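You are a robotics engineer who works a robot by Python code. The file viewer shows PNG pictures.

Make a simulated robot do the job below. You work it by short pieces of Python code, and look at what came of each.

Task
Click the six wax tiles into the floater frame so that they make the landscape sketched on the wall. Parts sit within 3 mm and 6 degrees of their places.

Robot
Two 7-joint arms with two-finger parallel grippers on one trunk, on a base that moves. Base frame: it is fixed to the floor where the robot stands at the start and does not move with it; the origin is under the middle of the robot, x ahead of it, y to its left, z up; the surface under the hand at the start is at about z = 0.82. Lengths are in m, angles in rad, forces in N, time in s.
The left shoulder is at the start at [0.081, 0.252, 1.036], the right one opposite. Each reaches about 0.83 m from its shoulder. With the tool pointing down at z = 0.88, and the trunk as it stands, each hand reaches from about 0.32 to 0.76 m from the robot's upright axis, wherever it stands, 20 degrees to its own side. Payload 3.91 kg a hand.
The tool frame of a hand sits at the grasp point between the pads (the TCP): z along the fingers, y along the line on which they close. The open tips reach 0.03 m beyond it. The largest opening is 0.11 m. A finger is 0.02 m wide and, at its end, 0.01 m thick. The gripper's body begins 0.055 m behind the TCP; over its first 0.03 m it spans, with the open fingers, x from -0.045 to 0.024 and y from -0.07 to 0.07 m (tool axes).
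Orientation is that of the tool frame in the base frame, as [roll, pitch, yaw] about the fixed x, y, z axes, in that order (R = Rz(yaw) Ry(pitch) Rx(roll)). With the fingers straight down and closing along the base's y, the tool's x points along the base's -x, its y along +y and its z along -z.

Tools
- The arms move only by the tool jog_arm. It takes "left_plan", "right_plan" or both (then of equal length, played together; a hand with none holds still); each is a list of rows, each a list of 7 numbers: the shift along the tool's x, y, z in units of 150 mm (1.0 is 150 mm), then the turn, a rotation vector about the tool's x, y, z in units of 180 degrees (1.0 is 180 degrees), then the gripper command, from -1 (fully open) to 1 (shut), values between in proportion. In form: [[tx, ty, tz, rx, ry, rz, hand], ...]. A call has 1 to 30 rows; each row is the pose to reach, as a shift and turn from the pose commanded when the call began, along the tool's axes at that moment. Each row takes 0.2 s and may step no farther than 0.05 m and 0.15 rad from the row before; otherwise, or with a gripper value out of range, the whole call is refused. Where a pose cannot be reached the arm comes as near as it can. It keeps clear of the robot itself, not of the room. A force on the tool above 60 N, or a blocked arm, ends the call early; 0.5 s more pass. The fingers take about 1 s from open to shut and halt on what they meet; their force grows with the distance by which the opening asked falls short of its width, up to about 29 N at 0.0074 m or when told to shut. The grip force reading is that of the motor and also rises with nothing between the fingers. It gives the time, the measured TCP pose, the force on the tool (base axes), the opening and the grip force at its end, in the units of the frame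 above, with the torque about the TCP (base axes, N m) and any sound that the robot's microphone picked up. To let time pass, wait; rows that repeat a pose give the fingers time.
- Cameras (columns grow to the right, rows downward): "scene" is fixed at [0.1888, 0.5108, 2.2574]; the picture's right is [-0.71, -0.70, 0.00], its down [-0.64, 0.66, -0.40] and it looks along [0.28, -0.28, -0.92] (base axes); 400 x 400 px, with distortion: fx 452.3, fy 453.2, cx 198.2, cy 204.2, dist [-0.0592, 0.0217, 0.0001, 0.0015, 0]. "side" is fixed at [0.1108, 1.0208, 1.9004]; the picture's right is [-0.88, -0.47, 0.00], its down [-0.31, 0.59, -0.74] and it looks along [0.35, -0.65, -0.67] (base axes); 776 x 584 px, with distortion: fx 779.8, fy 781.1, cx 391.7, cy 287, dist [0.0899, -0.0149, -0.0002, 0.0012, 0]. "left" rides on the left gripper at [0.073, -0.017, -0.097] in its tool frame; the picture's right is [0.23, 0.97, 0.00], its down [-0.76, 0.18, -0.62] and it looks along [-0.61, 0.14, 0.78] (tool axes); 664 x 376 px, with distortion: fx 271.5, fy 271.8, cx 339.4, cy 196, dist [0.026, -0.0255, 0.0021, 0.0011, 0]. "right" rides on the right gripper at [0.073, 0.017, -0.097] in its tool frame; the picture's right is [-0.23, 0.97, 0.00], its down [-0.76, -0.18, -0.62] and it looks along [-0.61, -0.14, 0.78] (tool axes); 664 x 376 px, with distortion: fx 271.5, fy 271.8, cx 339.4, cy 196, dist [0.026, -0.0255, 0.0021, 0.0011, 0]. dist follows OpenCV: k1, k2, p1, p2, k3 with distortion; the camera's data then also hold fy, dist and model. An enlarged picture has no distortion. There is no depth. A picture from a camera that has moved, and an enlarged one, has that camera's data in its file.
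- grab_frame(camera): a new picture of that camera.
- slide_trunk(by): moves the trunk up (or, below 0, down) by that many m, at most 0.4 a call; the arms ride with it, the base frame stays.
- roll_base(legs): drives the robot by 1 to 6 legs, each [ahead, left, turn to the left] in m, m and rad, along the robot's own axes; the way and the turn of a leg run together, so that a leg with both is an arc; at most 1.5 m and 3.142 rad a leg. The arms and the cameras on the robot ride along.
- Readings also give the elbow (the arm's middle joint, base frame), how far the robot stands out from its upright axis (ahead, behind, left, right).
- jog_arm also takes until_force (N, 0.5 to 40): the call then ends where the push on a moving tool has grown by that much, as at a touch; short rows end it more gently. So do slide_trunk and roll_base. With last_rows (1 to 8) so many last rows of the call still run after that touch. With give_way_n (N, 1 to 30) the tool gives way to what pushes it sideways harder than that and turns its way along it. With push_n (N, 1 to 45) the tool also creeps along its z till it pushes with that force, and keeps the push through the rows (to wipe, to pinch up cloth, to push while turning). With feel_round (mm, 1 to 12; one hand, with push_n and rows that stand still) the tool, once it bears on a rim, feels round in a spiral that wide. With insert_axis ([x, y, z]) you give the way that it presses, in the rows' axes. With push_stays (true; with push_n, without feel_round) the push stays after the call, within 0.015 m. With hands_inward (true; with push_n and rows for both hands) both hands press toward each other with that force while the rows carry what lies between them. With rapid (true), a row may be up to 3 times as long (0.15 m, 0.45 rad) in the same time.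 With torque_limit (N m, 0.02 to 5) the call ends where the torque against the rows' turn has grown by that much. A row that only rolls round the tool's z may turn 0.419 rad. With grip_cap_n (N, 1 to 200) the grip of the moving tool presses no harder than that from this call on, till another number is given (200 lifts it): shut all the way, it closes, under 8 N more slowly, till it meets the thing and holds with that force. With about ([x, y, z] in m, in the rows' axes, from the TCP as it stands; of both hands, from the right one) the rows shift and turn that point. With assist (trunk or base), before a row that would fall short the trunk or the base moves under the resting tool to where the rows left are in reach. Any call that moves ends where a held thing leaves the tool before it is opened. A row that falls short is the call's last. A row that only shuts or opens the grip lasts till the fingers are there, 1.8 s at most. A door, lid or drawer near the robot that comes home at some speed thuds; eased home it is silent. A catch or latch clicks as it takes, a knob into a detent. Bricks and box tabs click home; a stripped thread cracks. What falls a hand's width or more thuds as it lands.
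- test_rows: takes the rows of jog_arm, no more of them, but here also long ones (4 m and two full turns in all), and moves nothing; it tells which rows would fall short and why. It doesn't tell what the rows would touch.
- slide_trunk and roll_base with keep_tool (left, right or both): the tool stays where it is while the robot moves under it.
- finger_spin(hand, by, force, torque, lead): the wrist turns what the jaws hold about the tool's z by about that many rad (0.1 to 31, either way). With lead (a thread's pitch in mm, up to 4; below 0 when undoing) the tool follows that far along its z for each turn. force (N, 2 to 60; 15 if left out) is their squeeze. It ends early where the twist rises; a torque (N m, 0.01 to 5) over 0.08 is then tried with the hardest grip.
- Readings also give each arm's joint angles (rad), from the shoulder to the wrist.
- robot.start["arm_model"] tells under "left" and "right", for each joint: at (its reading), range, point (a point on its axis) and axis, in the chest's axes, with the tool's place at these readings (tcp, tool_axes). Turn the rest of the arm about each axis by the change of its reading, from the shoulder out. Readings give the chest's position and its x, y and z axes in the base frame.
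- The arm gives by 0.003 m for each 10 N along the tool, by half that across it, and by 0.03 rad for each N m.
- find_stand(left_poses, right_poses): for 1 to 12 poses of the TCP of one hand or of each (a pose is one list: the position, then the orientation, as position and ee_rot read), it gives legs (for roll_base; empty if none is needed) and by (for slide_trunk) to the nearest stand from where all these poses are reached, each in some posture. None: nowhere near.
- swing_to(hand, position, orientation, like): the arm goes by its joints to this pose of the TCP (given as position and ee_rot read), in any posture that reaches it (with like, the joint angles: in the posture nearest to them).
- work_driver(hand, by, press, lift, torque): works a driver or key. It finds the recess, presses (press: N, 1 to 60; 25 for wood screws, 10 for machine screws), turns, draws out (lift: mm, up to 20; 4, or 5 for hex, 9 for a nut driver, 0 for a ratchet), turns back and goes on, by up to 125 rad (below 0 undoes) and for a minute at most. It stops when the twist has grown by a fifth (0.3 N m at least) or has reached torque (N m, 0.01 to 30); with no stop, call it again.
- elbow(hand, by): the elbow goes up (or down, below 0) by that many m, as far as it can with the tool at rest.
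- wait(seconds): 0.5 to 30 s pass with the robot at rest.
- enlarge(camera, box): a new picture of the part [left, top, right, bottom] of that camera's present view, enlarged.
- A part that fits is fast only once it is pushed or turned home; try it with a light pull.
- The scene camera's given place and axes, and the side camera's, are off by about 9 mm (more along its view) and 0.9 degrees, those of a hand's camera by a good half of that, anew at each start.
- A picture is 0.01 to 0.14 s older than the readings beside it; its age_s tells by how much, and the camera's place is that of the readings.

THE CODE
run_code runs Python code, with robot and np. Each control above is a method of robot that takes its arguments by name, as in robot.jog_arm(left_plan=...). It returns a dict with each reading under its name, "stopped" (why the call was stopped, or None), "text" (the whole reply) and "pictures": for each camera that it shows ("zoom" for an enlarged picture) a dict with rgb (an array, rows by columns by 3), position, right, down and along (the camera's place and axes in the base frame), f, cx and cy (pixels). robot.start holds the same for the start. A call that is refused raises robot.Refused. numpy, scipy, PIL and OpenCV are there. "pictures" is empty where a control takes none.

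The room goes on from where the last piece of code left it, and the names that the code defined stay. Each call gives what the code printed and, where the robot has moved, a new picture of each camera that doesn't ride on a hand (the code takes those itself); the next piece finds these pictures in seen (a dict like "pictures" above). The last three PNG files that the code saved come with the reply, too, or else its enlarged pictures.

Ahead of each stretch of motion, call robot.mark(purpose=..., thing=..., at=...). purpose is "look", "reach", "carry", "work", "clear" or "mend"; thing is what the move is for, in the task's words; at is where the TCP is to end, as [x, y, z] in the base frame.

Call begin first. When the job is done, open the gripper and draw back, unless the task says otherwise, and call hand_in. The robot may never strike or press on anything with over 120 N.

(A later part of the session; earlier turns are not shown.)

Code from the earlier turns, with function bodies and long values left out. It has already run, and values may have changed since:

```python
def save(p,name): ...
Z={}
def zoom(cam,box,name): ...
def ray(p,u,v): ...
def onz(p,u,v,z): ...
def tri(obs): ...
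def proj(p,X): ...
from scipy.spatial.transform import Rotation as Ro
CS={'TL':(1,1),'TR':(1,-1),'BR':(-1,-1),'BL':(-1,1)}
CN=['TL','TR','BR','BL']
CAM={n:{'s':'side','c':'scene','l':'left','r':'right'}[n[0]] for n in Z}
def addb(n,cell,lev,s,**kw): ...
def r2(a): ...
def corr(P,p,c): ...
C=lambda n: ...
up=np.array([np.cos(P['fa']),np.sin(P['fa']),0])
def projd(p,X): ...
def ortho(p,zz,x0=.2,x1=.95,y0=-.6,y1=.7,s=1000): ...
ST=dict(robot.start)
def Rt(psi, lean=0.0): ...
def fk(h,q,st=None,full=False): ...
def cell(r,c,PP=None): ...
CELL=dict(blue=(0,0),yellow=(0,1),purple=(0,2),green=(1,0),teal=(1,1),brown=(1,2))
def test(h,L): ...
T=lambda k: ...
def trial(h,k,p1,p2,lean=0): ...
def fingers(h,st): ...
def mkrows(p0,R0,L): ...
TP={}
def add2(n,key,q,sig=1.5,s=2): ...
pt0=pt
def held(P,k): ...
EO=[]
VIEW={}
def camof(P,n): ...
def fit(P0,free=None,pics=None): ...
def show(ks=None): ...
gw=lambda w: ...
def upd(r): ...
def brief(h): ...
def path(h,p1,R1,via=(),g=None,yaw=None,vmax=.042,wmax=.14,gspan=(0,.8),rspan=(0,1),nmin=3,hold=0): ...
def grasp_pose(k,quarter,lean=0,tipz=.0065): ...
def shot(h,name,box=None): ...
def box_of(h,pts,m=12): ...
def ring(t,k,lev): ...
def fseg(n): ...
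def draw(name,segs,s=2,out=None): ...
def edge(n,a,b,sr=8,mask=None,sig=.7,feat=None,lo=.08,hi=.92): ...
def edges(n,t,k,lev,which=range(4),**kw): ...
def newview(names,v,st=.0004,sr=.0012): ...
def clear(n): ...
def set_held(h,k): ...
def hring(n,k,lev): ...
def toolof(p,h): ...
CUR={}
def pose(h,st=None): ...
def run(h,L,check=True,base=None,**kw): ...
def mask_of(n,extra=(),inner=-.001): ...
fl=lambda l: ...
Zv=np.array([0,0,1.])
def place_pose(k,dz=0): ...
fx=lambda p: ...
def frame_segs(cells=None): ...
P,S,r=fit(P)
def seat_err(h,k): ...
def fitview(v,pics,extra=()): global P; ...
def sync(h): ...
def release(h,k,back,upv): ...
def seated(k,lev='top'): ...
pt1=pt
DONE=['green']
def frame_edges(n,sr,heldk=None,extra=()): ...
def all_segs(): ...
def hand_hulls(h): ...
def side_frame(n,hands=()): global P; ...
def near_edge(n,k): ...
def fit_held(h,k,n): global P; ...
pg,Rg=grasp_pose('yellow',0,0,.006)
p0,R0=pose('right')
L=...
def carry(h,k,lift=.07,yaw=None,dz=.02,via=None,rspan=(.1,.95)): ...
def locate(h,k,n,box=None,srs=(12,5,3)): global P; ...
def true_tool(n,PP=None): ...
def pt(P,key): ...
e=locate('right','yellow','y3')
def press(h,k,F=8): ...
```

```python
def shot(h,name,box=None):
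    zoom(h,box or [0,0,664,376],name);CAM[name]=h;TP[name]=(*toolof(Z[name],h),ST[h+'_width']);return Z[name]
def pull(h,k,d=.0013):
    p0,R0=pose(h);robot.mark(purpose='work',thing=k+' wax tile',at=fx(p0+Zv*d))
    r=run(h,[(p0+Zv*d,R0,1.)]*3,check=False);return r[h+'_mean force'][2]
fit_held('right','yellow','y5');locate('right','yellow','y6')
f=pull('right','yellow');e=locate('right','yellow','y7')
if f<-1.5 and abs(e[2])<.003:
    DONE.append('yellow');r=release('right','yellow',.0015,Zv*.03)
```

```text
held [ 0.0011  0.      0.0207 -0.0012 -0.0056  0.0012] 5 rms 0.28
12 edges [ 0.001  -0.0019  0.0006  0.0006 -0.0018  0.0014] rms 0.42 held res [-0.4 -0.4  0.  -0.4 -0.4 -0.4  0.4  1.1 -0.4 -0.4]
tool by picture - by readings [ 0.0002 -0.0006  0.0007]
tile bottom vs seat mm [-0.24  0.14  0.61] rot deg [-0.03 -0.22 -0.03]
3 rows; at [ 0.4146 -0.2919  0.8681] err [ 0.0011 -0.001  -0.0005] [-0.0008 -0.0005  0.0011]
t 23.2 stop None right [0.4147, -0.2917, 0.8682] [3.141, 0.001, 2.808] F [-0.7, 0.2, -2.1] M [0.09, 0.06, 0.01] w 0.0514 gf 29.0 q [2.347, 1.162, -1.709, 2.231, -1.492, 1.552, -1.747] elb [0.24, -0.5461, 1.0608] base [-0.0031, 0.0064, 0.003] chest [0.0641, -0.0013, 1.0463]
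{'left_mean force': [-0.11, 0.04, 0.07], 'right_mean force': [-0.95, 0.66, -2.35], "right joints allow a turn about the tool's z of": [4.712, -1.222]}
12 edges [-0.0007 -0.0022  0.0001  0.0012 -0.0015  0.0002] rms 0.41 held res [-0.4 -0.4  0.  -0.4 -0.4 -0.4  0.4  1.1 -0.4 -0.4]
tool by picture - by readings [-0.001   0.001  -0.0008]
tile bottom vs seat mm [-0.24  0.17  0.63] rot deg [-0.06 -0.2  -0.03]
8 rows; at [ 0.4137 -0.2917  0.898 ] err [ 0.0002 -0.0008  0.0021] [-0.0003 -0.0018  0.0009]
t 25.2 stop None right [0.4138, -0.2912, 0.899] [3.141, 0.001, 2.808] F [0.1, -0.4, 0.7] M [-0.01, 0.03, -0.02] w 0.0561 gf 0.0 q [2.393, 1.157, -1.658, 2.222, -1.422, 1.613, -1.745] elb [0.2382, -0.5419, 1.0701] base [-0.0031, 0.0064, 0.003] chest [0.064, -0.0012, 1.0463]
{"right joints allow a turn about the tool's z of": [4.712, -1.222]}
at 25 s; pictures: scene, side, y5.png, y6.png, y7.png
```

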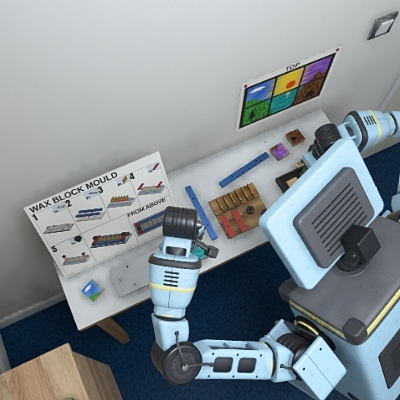

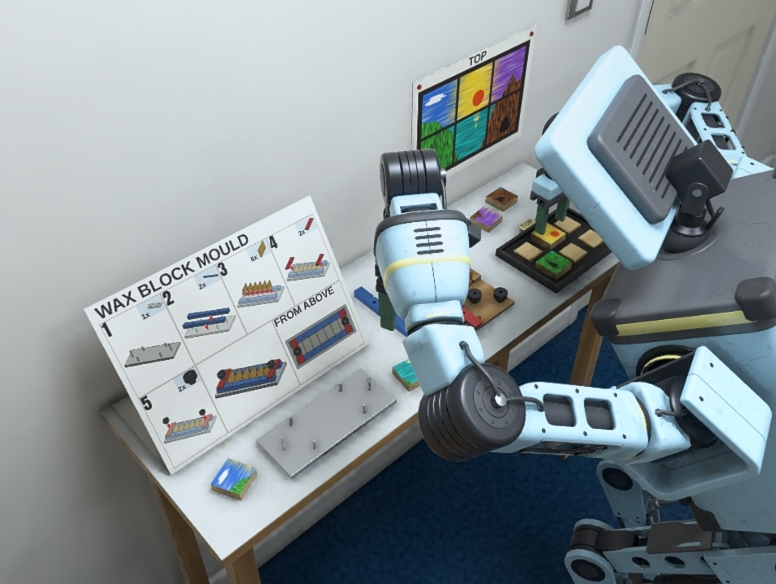

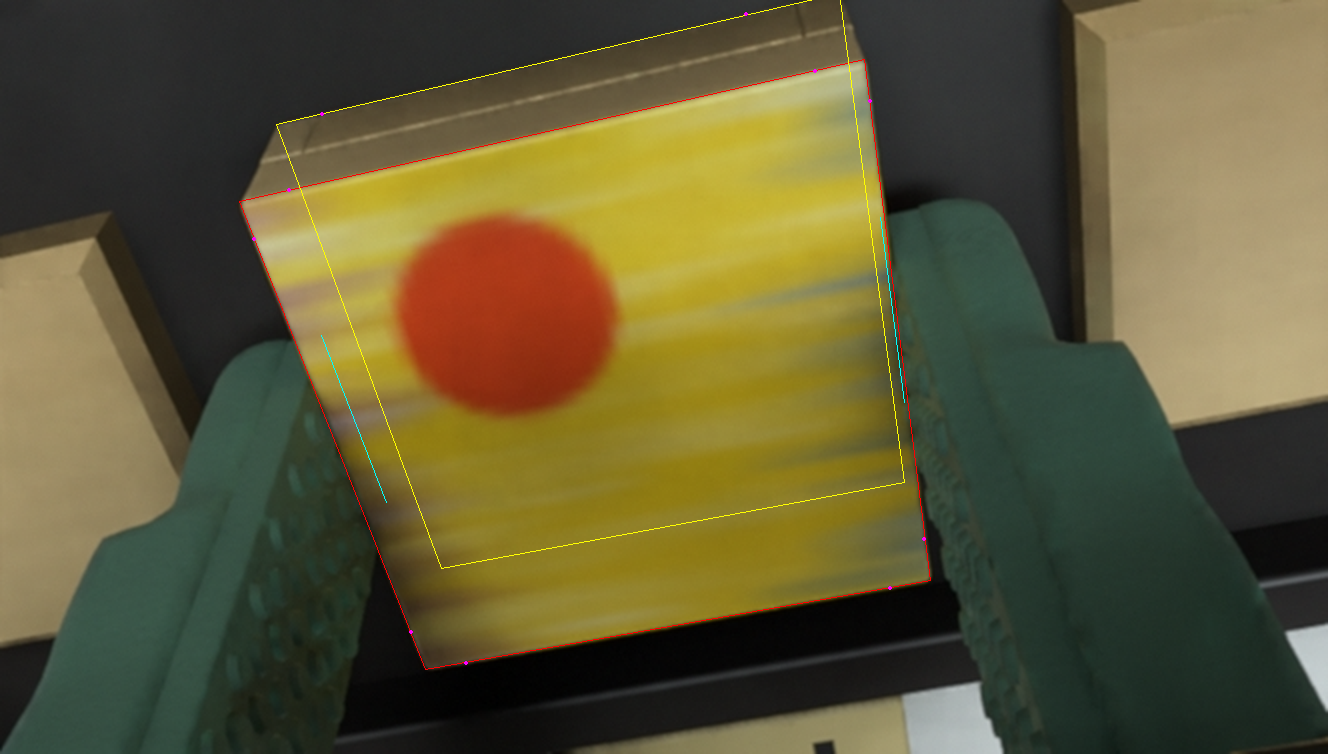

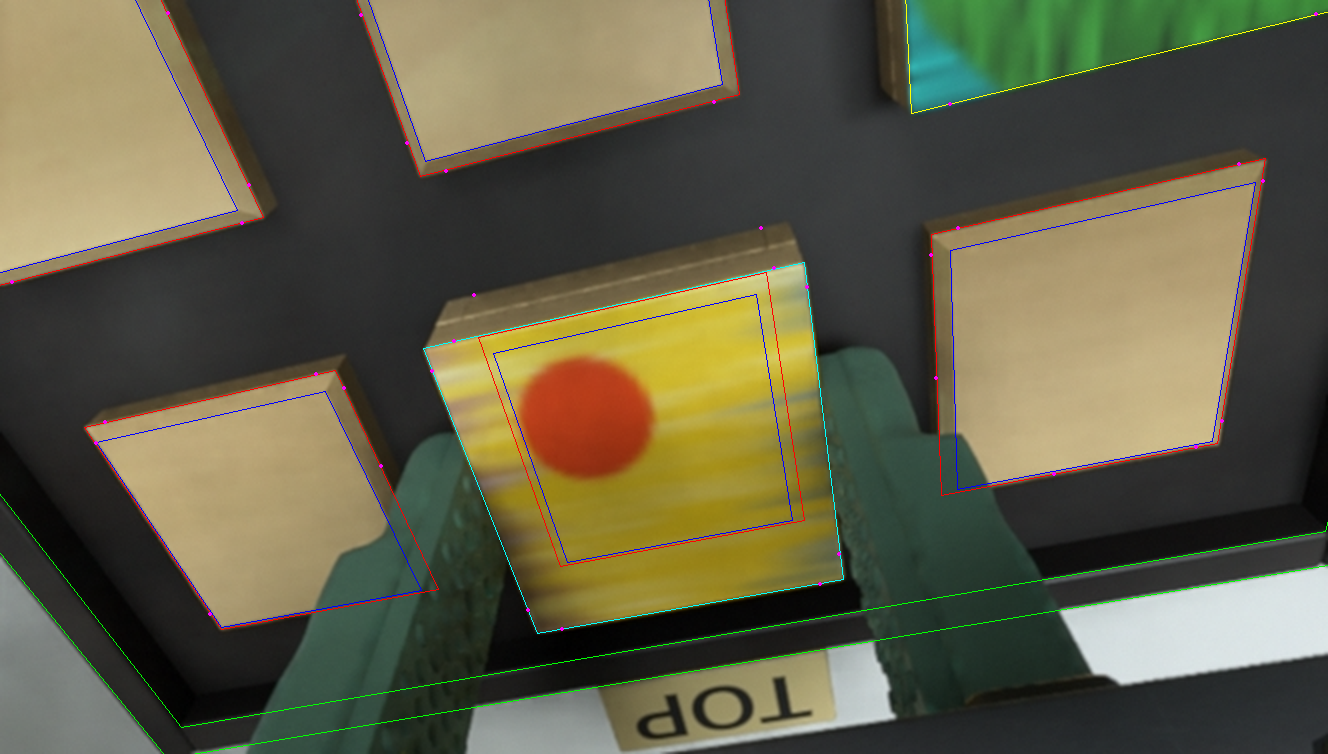

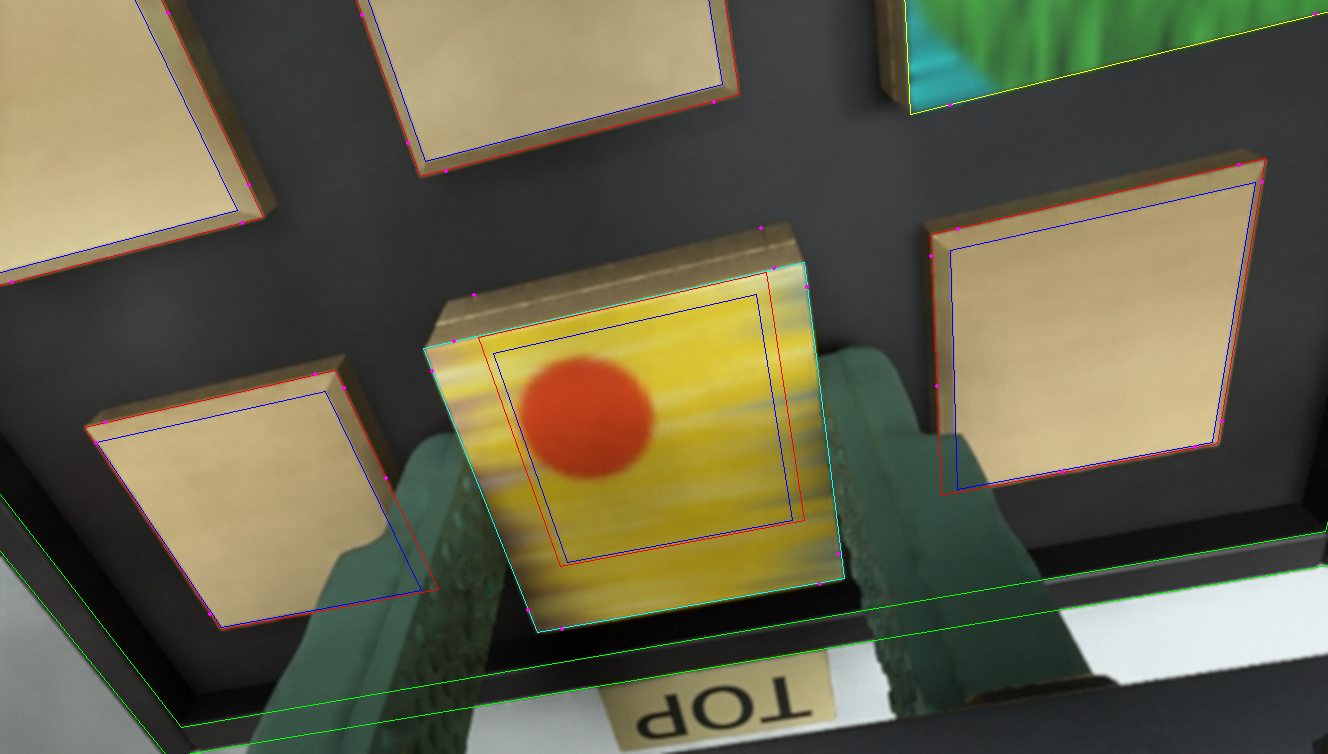

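```python
t=np.array([.376,-.1996,.9015]);R=Ro.from_euler('xyz',[3.137,.254,1.233]).as_matrix()
rect=lambda z:[t+R@np.array([x,y,z]) for x,y in[(-.045,-.07),(.024,-.07),(.024,.07),(-.045,.07),(-.045,-.07)]]
draw('s10',[(rect(-.055),'red'),(rect(-.085),'yellow')],s=2,out='w.png')
W=[tri([(corr(P,Z['s_sketch'],'side'),*a),(corr(P,Z['c_sketch'],'scene'),*b)])[0]@up for a,b in [((156,227),(38,189)),((580,36),(391,49)),((175,264),(52,206)),((560,84),(370,76)),((520,399),(312,227))]]
print(W,[onz(camof(P,'g7'),u/2,v/2,P['zt'])@up for u,v in[(1326,346),(815,752)]])
def wallgap(L):
    return np.array([.7265-max((p+R@np.array(v))@up for v in[(x,y,-.07) for x in(-.045,.024) for y in(-.07,.07)]+[(.1,.045,-.1),(.1,-.01,-.1)]) for p,R,g in L])
pg,Rg=grasp_pose('brown',0,0,.006);pg=pg-Rg[:,1]*.011;p0,R0=pose('right')
L=path('right',pg,Rg,via=[p0+Zv*.03+(pg-p0)*.2,pg+Zv*.07,pg+Zv*.055,pg+Zv*.04],g=gw(.088),rspan=(0,.5),gspan=(0,.7),hold=1)+[(pg,Rg,1.)]*2
print(np.c_[np.array([l[0] for l in L]),wallgap(L),[l[2] for l in L]])
```

```text
[np.float64(0.7276278711199233), np.float64(0.7283528319700626), np.float64(0.7248286078542253), np.float64(0.7274914778929433), np.float64(0.7300663506111119)] [np.float64(0.7236757336853377), np.float64(0.7248916185338039)]
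[[ 0.4226 -0.2976  0.9032  0.1809 -0.0523]
 [ 0.4327 -0.3044  0.907   0.1619 -0.1024]
 [ 0.4428 -0.3112  0.9098  0.1421 -0.1649]
 [ 0.4518 -0.3172  0.9117  0.1247 -0.2275]
 [ 0.4602 -0.3228  0.9132  0.1094 -0.2901]
 [ 0.4682 -0.3282  0.9142  0.0959 -0.3527]
 [ 0.4759 -0.3333  0.915   0.0841 -0.4152]
 [ 0.4835 -0.3384  0.9155  0.074  -0.4778]
 [ 0.4911 -0.3435  0.9158  0.0654 -0.5404]
 [ 0.4989 -0.3487  0.9157  0.0581 -0.6   ]
 [ 0.5074 -0.3544  0.9151  0.0515 -0.6   ]
 [ 0.519  -0.3621  0.9133  0.0427 -0.6   ]
 [ 0.5426 -0.378   0.8933  0.0159 -0.6   ]
 [ 0.5444 -0.3792  0.868   0.0139 -0.6   ]
 [ 0.5444 -0.3792  0.8553  0.0139 -0.6   ]
 [ 0.5444 -0.3792  0.8553  0.0139 -0.6   ]
 [ 0.5444 -0.3792  0.8553  0.0139  1.    ]
 [ 0.5444 -0.3792  0.8553  0.0139  1.    ]]
at 25 s; pictures: w.png
```

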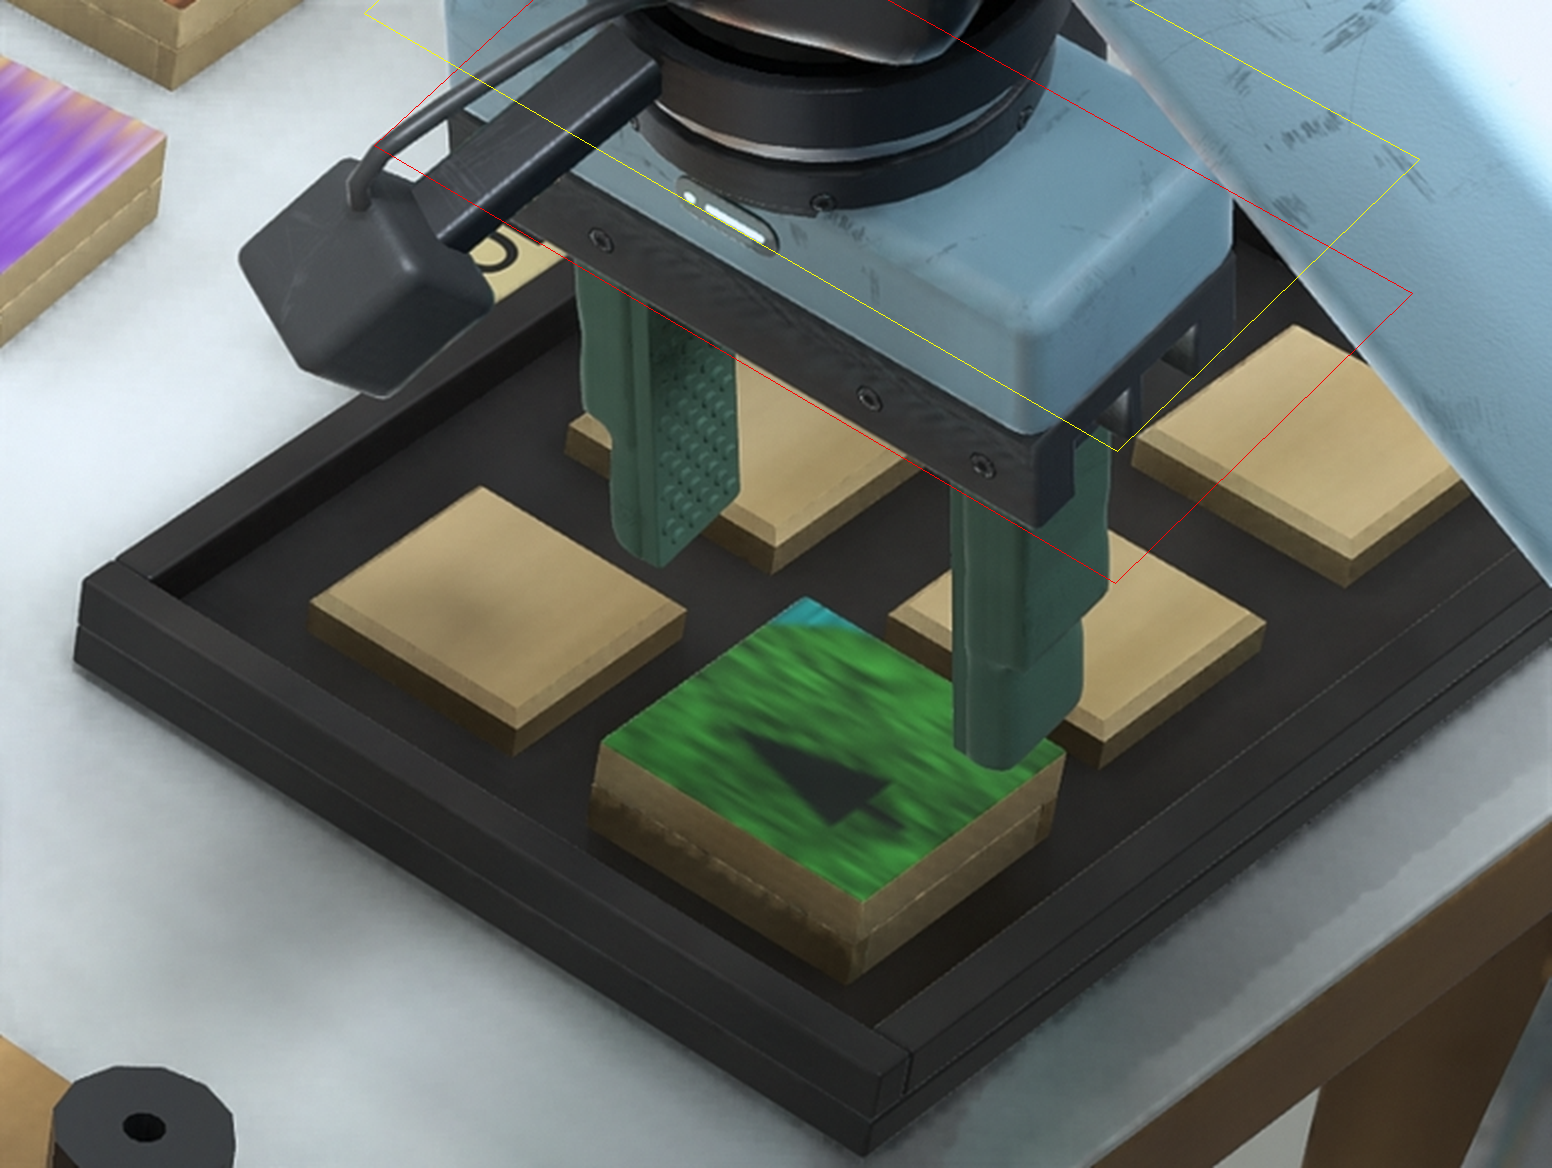

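```python
pg,Rg=grasp_pose('brown',0,0,.006);pg=pg-Rg[:,1]*.005;p0,R0=pose('right')
L=path('right',pg,Rg,via=[p0+Zv*.03+(pg-p0)*.2,pg+Zv*.07,pg+Zv*.055,pg+Zv*.04],g=gw(.08),rspan=(-.0001,.62),gspan=(0,.7),vmax=.019,hold=1)+[(pg,Rg,1.)]*2
print(wallgap(L).min(),len(L))
robot.mark(purpose='reach',thing='brown wax tile',at=fx(pg))
r=run('right',L)
set_held('right','brown');fit_held('right','brown','b1');side_frame('s13')
```

```text
0.007857931576076282 20
20 rows; at [ 0.5505 -0.381   0.8542] err [ 0.0003 -0.0001 -0.0011] [-0.0049  0.0006  0.0002]
t 29.9 stop None right [0.5505, -0.3794, 0.8545] [3.139, 0.004, 1.275] F [-0.1, 0.1, 0.0] M [0.01, 0.0, 0.02] w 0.0515 gf 29.4 q [2.3, 1.03, -1.738, 1.614, -1.504, 1.524, -0.7] elb [0.2757, -0.5209, 1.0582] base [-0.0031, 0.0064, 0.003] chest [0.0641, -0.0012, 1.0459]
{'left_mean force': [-0.01, 0.11, 0.06], 'right_mean force': [-0.2, -0.19, -0.11], "right joints allow a turn about the tool's z of": [3.665, -2.269]}
held nominal [0.0001 0.0047 0.0174]
held [-0.0005 -0.      0.0175 -0.0035 -0.0008  0.0015] 5 rms 0.2
frame 23 edges [ 0.3826 -0.2812 -0.3333] rms 0.31
at 30 s; pictures: scene, side, b1.png, s13.png
```

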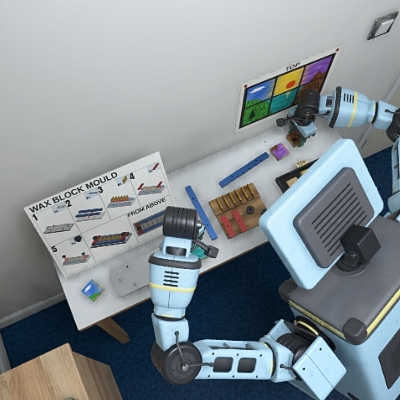

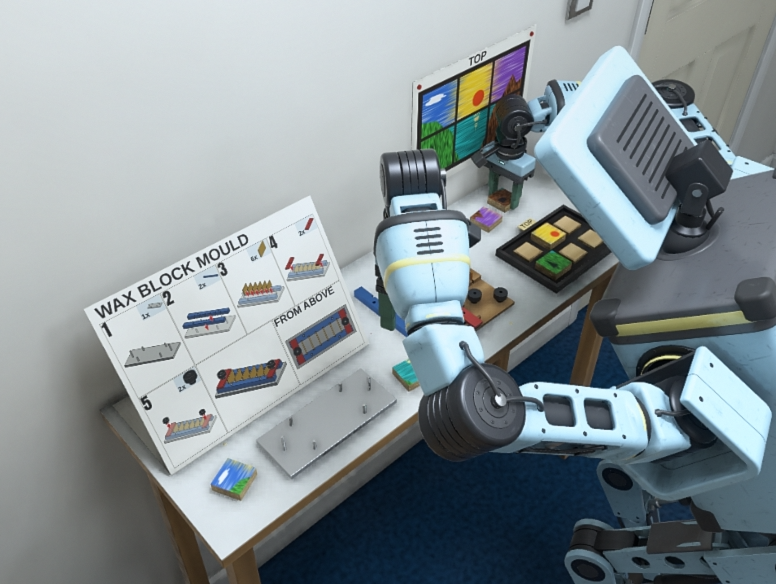

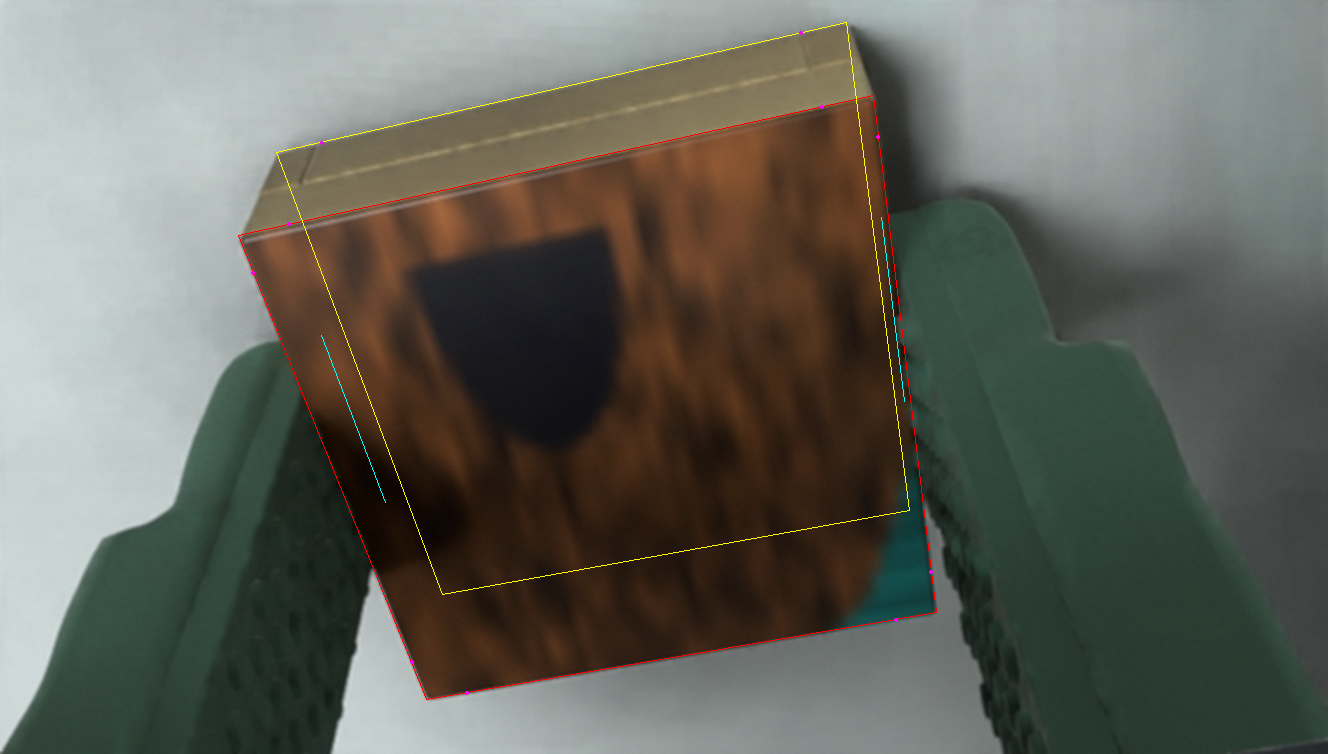

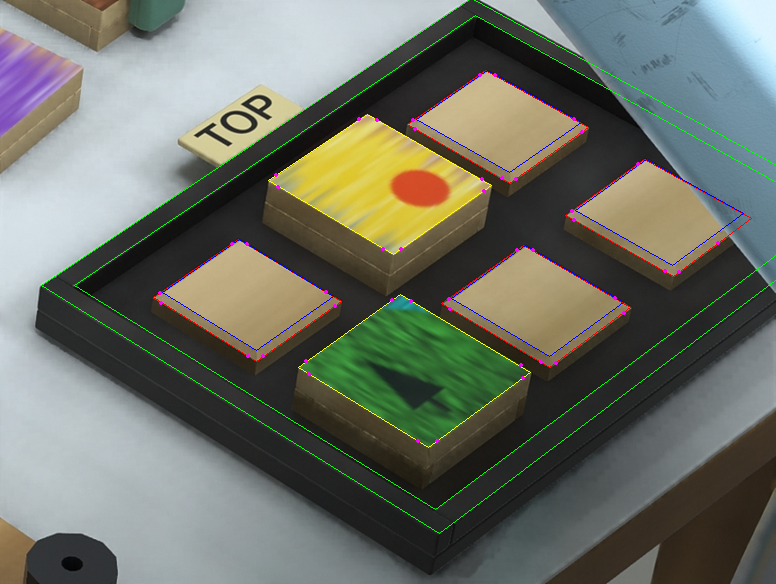

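```python
p0,R0=pose('right');pp,Rp=place_pose('brown',.02)
via=[p0+Zv*.07-up*.012,p0+Zv*.08-up*.03,pp+Zv*.045,pp+Zv*.035]
print(wallgap(path('right',pp,Rp,via=via,rspan=(.15,.95))).min())
r=carry('right','brown',via=via,rspan=(.15,.95));e=locate('right','brown','b2',[200,55,590,275])
```

```text
0.010878663326915117
16 rows; at [ 0.3296 -0.3342  0.8842] err [ 0.0004 -0.0017  0.0008] [ 0.0031  0.     -0.0002]
t 33.3 stop None right [0.3298, -0.3348, 0.8838] [-3.141, 0.003, 2.81] F [0.6, 0.2, -0.5] M [0.0, -0.02, -0.03] w 0.0515 gf 28.8 q [2.3, 1.466, -1.573, 2.487, -1.454, 1.642, -1.784] elb [0.146, -0.5788, 1.0504] base [-0.0031, 0.0064, 0.003] chest [0.0635, 0.0003, 1.0503]
{"right joints allow a turn about the tool's z of": [4.712, -1.222]}
12 edges [ 0.0002 -0.0014  0.0002  0.0012 -0.0001 -0.0003] rms 0.67 held res [-0.3 -0.6  0.4 -0.4 -1.1 -0.7  0.7  3.2 -0.4 -0. ]
tool by picture - by readings [-0.0003  0.0003 -0.0008]
tile bottom vs seat mm [ 0.06 -1.26 19.97] rot deg [0.2  0.09 0.03]
at 33 s; pictures: scene, side, b2.png
```

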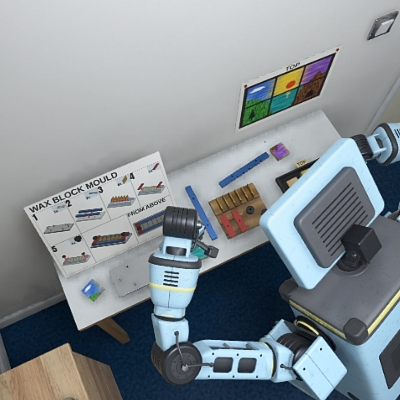

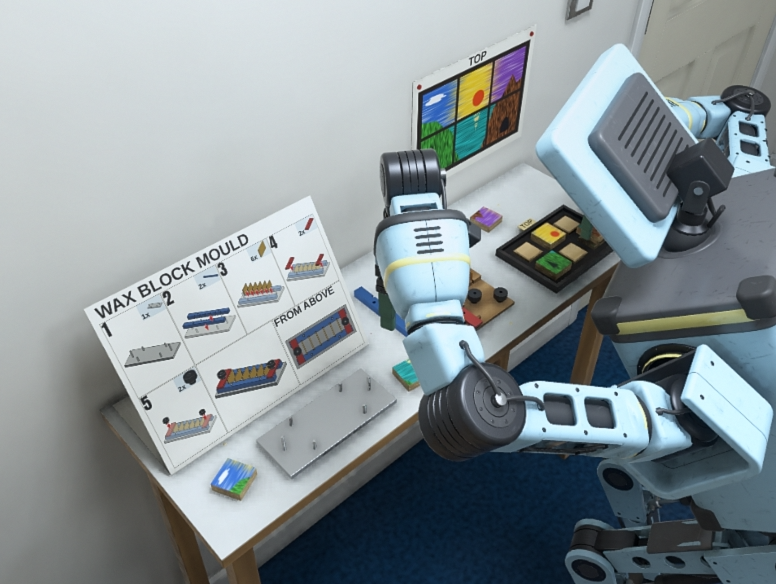

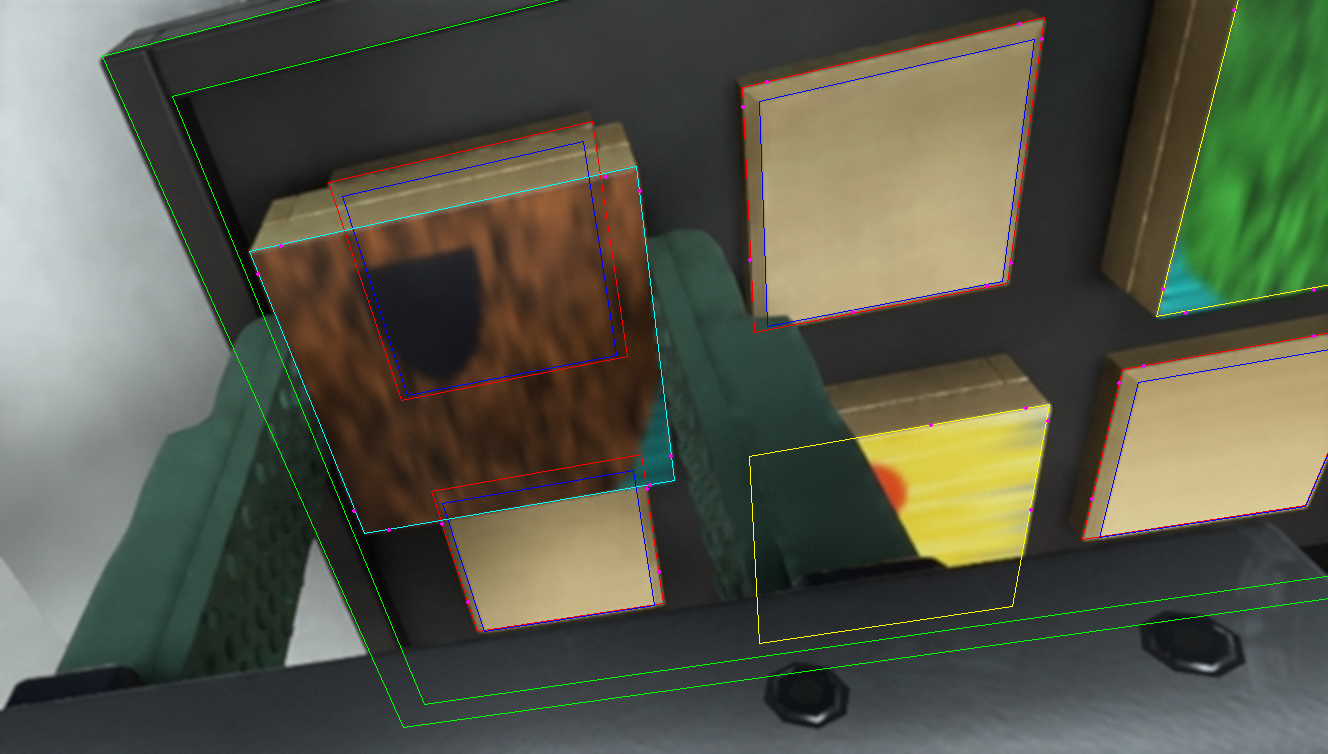

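```python
def finish(h,k,n,box=None,upv=Zv*.03):
    r=press(h,k);e=locate(h,k,n+'a',box)
    if 'snap' not in str(r.get('heard')) or abs(e[2])>.002: print('NOT SNAPPED');return False
    f=pull(h,k,.0014+max(0,ST[h+'_ft_force'][2]-1)*.0003);e=locate(h,k,n+'b',box)
    if f<-1.5 and abs(e[2])<.002:
        DONE.append(k);release(h,k,.0015,upv);return True
    print('PULL UNCLEAR');return False
print(finish('right','brown','b3',[200,55,590,275]))
```

```text
10 rows; at [ 0.3296 -0.3314  0.8648] err [0.0004 0.0012 0.0093] [ 0.002  -0.0014 -0.0023]
t 35.5 stop stopped in row 9 (right hand): the force on the tool changed by as much as was asked; the commanded pose now lies on the row's line, as far along as the tool got right [0.3302, -0.3313, 0.8648] [-3.141, 0.005, 2.808] F [-1.7, -3.4, 1.4] M [-0.08, -0.01, -0.03] w 0.0515 gf 28.6 q [2.246, 1.463, -1.597, 2.496, -1.52, 1.6, -1.773] elb [0.1491, -0.5786, 1.0439] base [-0.0031, 0.0064, 0.003] chest [0.0633, 0.0003, 1.0503]
{"right joints allow a turn about the tool's z of": [4.712, -1.222], 'heard': 'snap', 'stopped in row 9 (right hand)': "the force on the tool changed by as much as was asked; the commanded pose now lies on the row's line, as far along as the tool got"}
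tile bottom vs seat mm [0.46 1.23 1.27] rot deg [ 0.11 -0.08 -0.13]
10 edges [-0.0009 -0.0006  0.0006  0.0002 -0.001  -0.0019] rms 0.8 held res [-0.7 -0.7 -1.4 -0.4  2.1  3.6 -0.4 -0.  -0.4 -0.4]
tool by picture - by readings [-0.0004 -0.001  -0.0011]
tile bottom vs seat mm [-0.02  0.18  0.16] rot deg [ 0.04 -0.02 -0.04]
3 rows; at [ 0.3297 -0.3304  0.8659] err [0.0005 0.002  0.0007] [-0.0003  0.0024 -0.0009]
t 36.2 stop None right [0.3298, -0.3299, 0.8655] [-3.137, 0.003, 2.808] F [0.8, -1.5, -3.1] M [-0.1, 0.01, 0.0] w 0.0515 gf 29.2 q [2.248, 1.461, -1.595, 2.496, -1.515, 1.604, -1.773] elb [0.1438, -0.5796, 1.0439] base [-0.0031, 0.0064, 0.003] chest [0.0637, 0.0004, 1.0503]
{'left_mean force': [-0.04, -0.32, 0.11], 'right_mean force': [0.16, -0.39, -2.82], "right joints allow a turn about the tool's z of": [4.712, -1.222]}
11 edges [-0.0022 -0.0016  0.0017 -0.001   0.0005 -0.0007] rms 0.84 held res [-0.7 -0.7 -1.1 -0.4  2.1  3.6 -0.4  0.  -0.4 -0.4]
tool by picture - by readings [-0.0005 -0.002  -0.0019]
tile bottom vs seat mm [-0.16  0.16  0.48] rot deg [ 0.04  0.13 -0.04]
8 rows; at [ 0.3299 -0.3317  0.8945] err [0.0008 0.0007 0.002 ] [ 0.0019 -0.0033 -0.0004]
t 38.4 stop None right [0.3296, -0.3318, 0.8947] [3.141, 0.003, 2.81] F [0.1, 0.8, -0.9] M [-0.01, -0.01, 0.01] w 0.0561 gf 0.0 q [2.295, 1.456, -1.525, 2.484, -1.421, 1.669, -1.772] elb [0.1476, -0.5781, 1.0484] base [-0.0031, 0.0064, 0.003] chest [0.0635, 0.0004, 1.0503]
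{"right joints allow a turn about the tool's z of": [4.712, -1.222]}
True
at 38 s; pictures: scene, side, b3a.png, b3b.png
```

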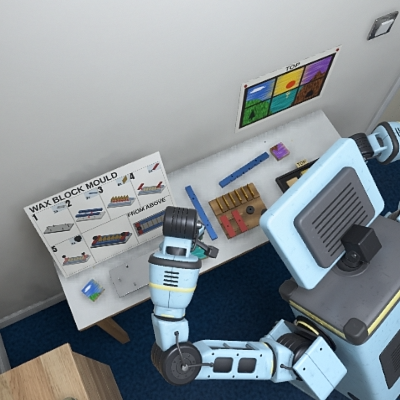

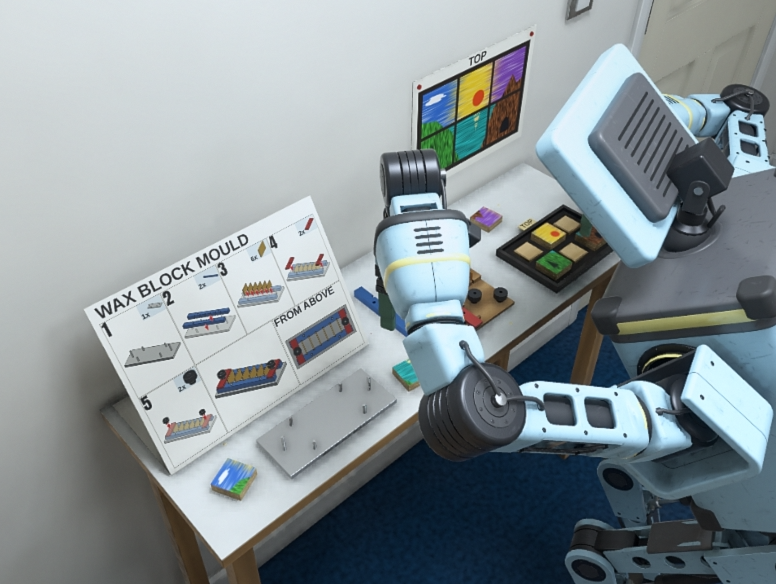

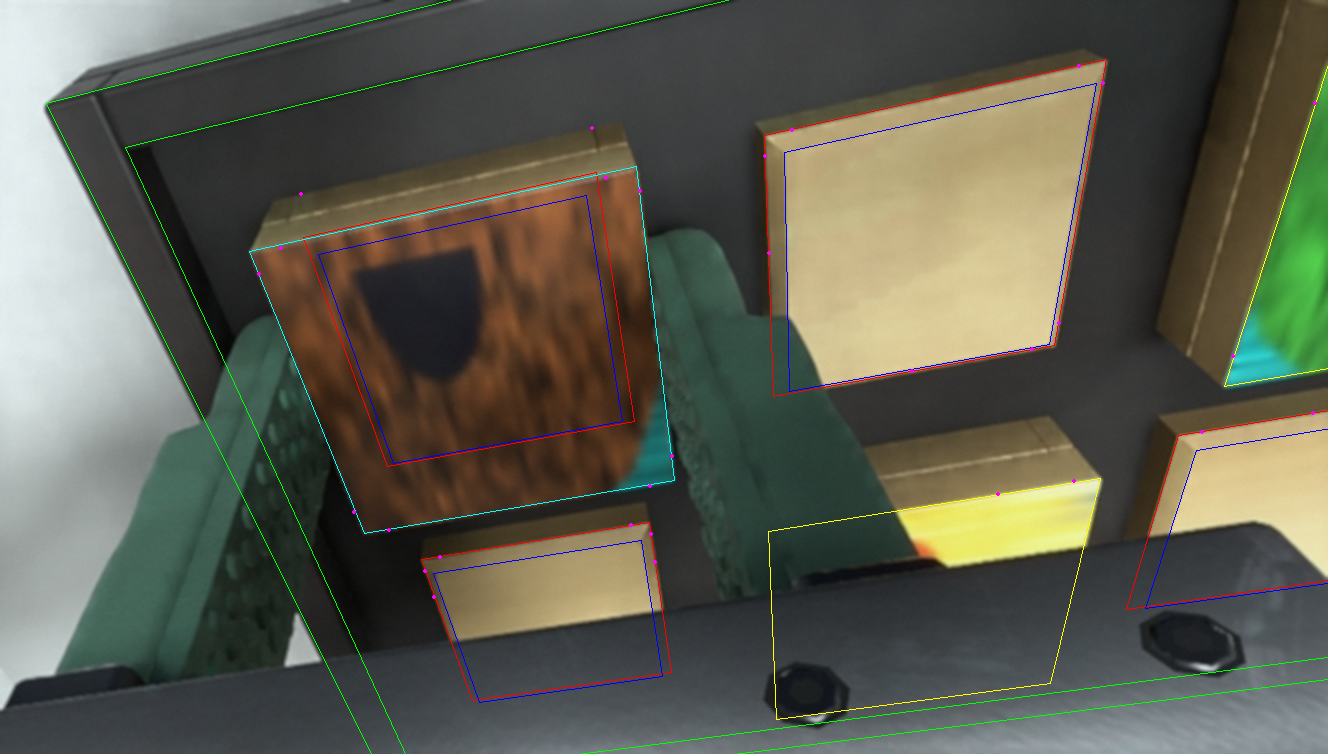

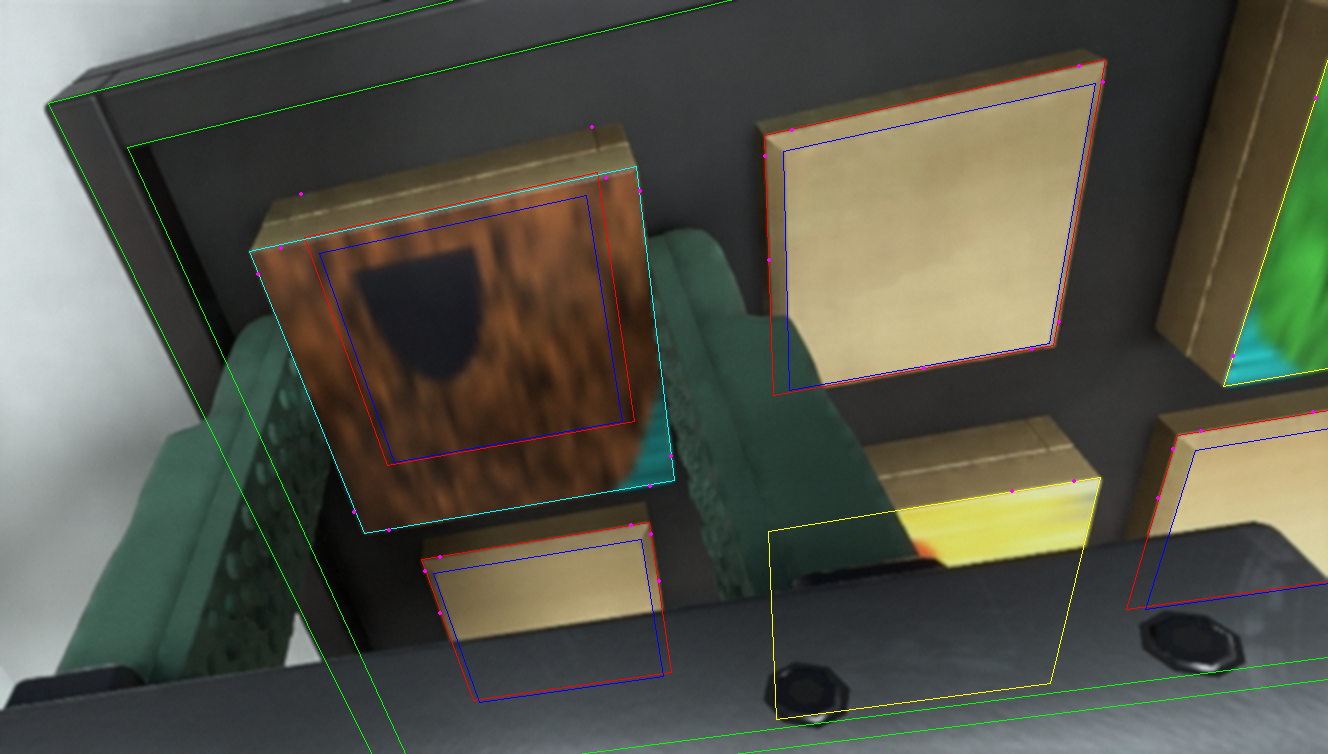

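```python
pg,Rg=grasp_pose('purple',-3,0,.006);p0,R0=pose('right')
trial('right','purple',-1.79,P['fa']-1.5*np.pi)
L=path('right',pg,Rg,via=[p0+Zv*.03+(pg-p0)*.2,pg+Zv*.075,pg+Zv*.06,pg+Zv*.045],g=gw(.072),rspan=(-.0001,.62),gspan=(0,.7),vmax=.024,hold=1)+[(pg,Rg,1.)]*2
print(wallgap(L).min(),len(L))
robot.mark(purpose='reach',thing='purple wax tile',at=fx(pg))
r=run('right',L)
set_held('right','purple');fit_held('right','purple','p1');side_frame('s14')
p0,R0=pose('right');pp,Rp=place_pose('purple',.024)
via=[p0+Zv*.07-up*.005,p0+Zv*.08-up*.05,pp+Zv*.04,pp+Zv*.03]
L=path('right',pp,Rp,via=via,rspan=(.08,.97),yaw=-3.25,hold=1,wmax=.148);print(len(L));print(np.c_[np.array([l[0] for l in L]),wallgap(L),np.array(mkrows(p0,R0,L))[:,5]])
```

```text
right purple -1.79 -5.05 0 => every row is in reach
0.026438614531484106 19
19 rows; at [ 0.5576 -0.2958  0.8543] err [-0.0001  0.0006 -0.0009] [-0.006   0.0017  0.0005]
t 43.0 stop None right [0.5577, -0.2953, 0.8549] [-3.141, 0.008, 1.351] F [0.4, 0.7, -1.1] M [0.0, 0.0, 0.01] w 0.0511 gf 28.9 q [2.208, 0.873, -1.635, 1.649, -1.541, 1.548, -0.576] elb [0.3155, -0.4867, 1.0542] base [-0.0031, 0.0064, 0.003] chest [0.0633, -0.001, 1.0511]
{'left_mean force': [-0.13, 0.01, 0.28], 'right_mean force': [-0.03, 0.23, -0.02], "right joints allow a turn about the tool's z of": [3.491, -2.269]}
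held nominal [-0.0005  0.0002  0.0175]
held [-0.0017 -0.0001  0.0175 -0.0041  0.0025 -0.0022] 5 rms 0.5
frame 23 edges [ 0.3823 -0.2817 -0.3299] rms 0.36
26
[[ 0.5554 -0.2951  0.8708  0.029   0.    ]
 [ 0.5437 -0.2944  0.8962  0.0429  0.0222]
 [ 0.5325 -0.2957  0.9066  0.0534  0.0688]
 [ 0.5228 -0.2977  0.9122  0.06    0.1155]
 [ 0.5136 -0.3     0.916   0.0622  0.1621]
 [ 0.5048 -0.3027  0.9187  0.0592  0.2087]
 [ 0.4963 -0.3055  0.9207  0.0579  0.2553]
 [ 0.488  -0.3086  0.9221  0.0584  0.3019]
 [ 0.4799 -0.3117  0.9231  0.0609  0.3485]
 [ 0.472  -0.3149  0.9237  0.0655  0.3951]
 [ 0.4643 -0.3183  0.924   0.0723  0.4418]
 [ 0.4568 -0.3216  0.924   0.0812  0.4884]
 [ 0.4495 -0.325   0.9238  0.0922  0.535 ]
 [ 0.4425 -0.3284  0.9234  0.0979  0.5816]
 [ 0.4357 -0.3318  0.9227  0.1048  0.6282]
 [ 0.4291 -0.3352  0.9218  0.1135  0.6748]
 [ 0.4229 -0.3385  0.9207  0.1241  0.7215]
 [ 0.4169 -0.3417  0.9193  0.1364  0.7681]
 [ 0.4113 -0.3448  0.9175  0.1501  0.8147]
 [ 0.4061 -0.3478  0.9154  0.1547  0.8613]
 [ 0.4013 -0.3506  0.9127  0.1567  0.9079]
 [ 0.397  -0.3531  0.9091  0.1598  0.9545]
 [ 0.3936 -0.3551  0.9041  0.1637  0.9982]
 [ 0.3919 -0.3562  0.8979  0.1667  1.0274]
 [ 0.3914 -0.3565  0.8875  0.1677  1.0356]
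 [ 0.3914 -0.3565  0.8875  0.1677  1.0356]]
at 43 s; pictures: scene, side, p1.png, s14.png
```

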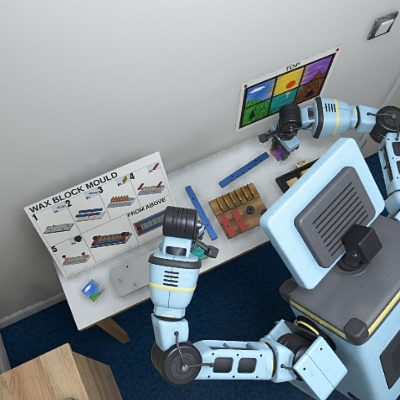

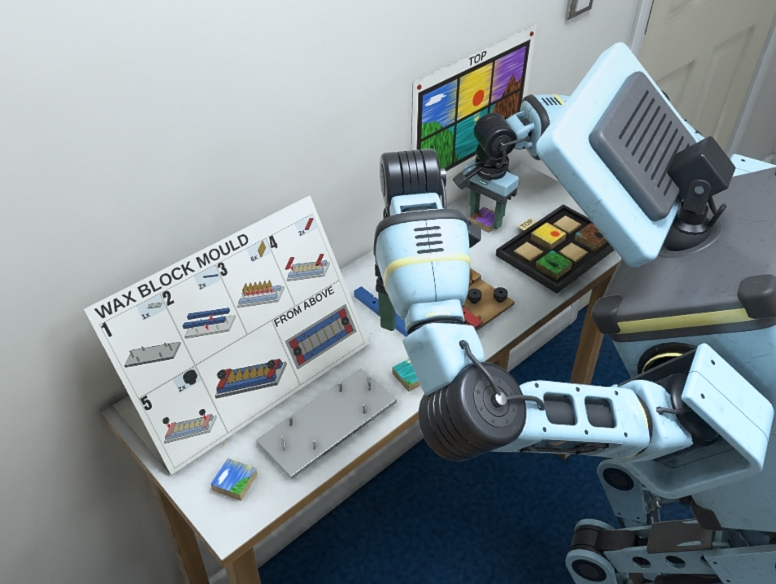

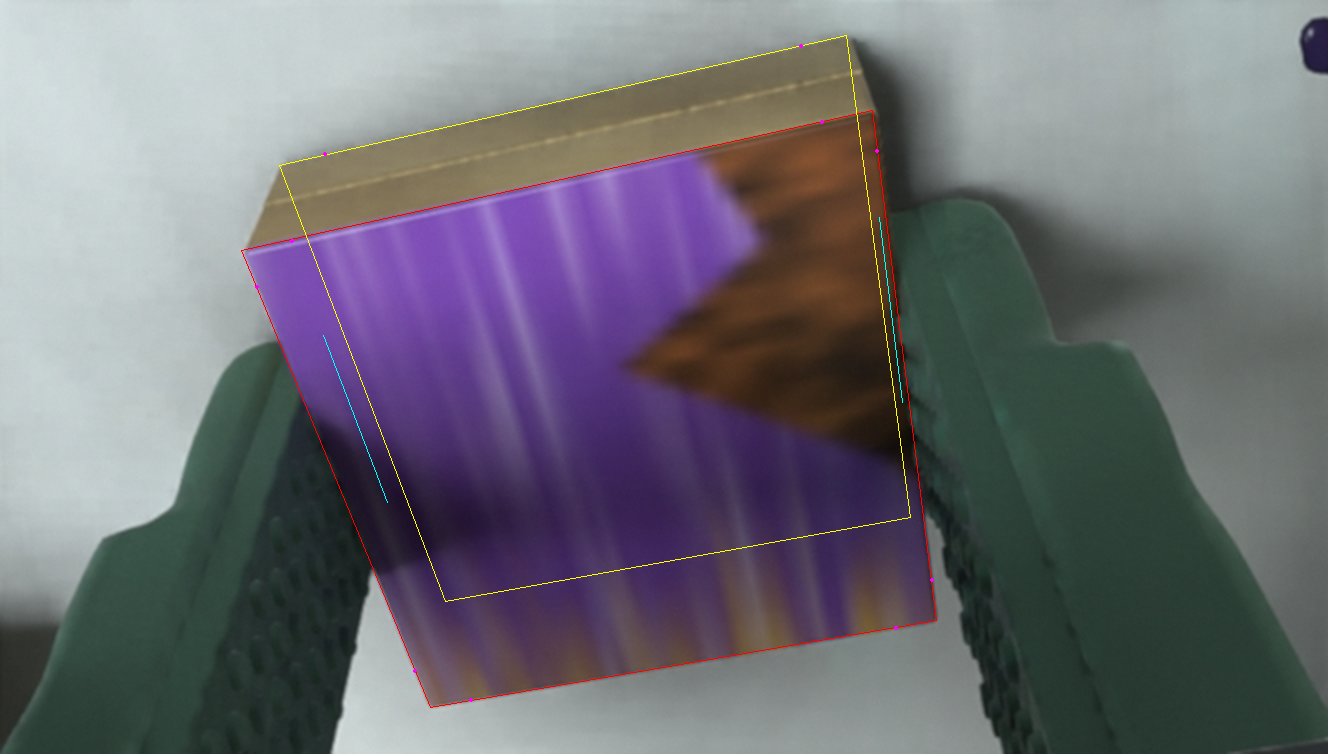

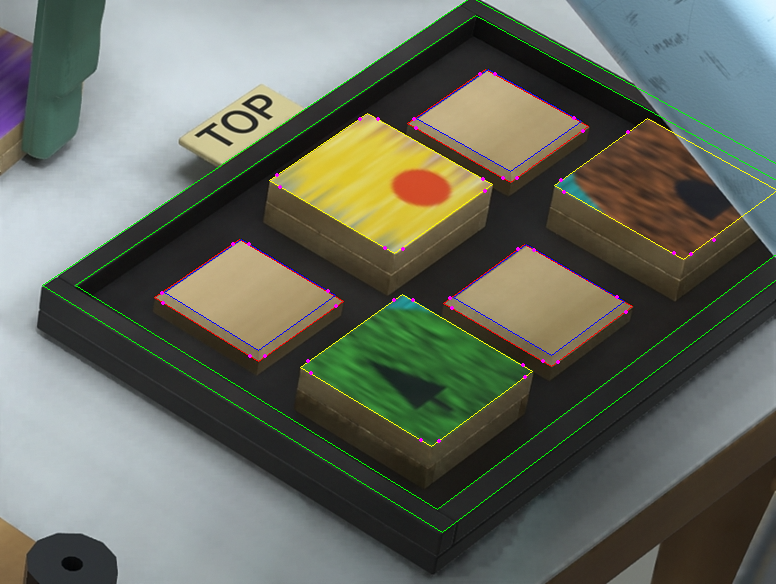

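```python
robot.mark(purpose='carry',thing='purple wax tile',at=fx(place_pose('purple')[0]))
r=run('right',L);e=locate('right','purple','p2',[200,55,590,275])
```

```text
26 rows; at [ 0.3903 -0.3563  0.8876] err [-0.0011  0.0003  0.0001] [ 0.0069 -0.0005 -0.0023]
t 48.4 stop None right [0.3896, -0.3567, 0.8877] [-3.139, 0.016, -1.905] F [0.8, 0.3, -0.8] M [0.02, -0.02, 0.0] w 0.0511 gf 29.5 q [2.325, 1.393, -1.62, 2.26, -1.471, 1.627, 2.775] elb [0.1697, -0.5724, 1.0531] base [-0.0031, 0.0064, 0.003] chest [0.0648, 0.0003, 1.0507]
{"right joints allow a turn about the tool's z of": [0.175, -5.76]}
8 edges [-0.0007 -0.0018 -0.0012  0.0022 -0.0003  0.0005] rms 0.67 held res [-1.1 -0.  -1.4  0.   0.4 -0.4 -0.  -0.  -1.4 -2.1]
tool by picture - by readings [-0.0002 -0.0014 -0.0007]
tile bottom vs seat mm [-1.35 -0.91 23.37] rot deg [ 0.3   0.04 -0.13]
at 48 s; pictures: scene, side, p2.png
```

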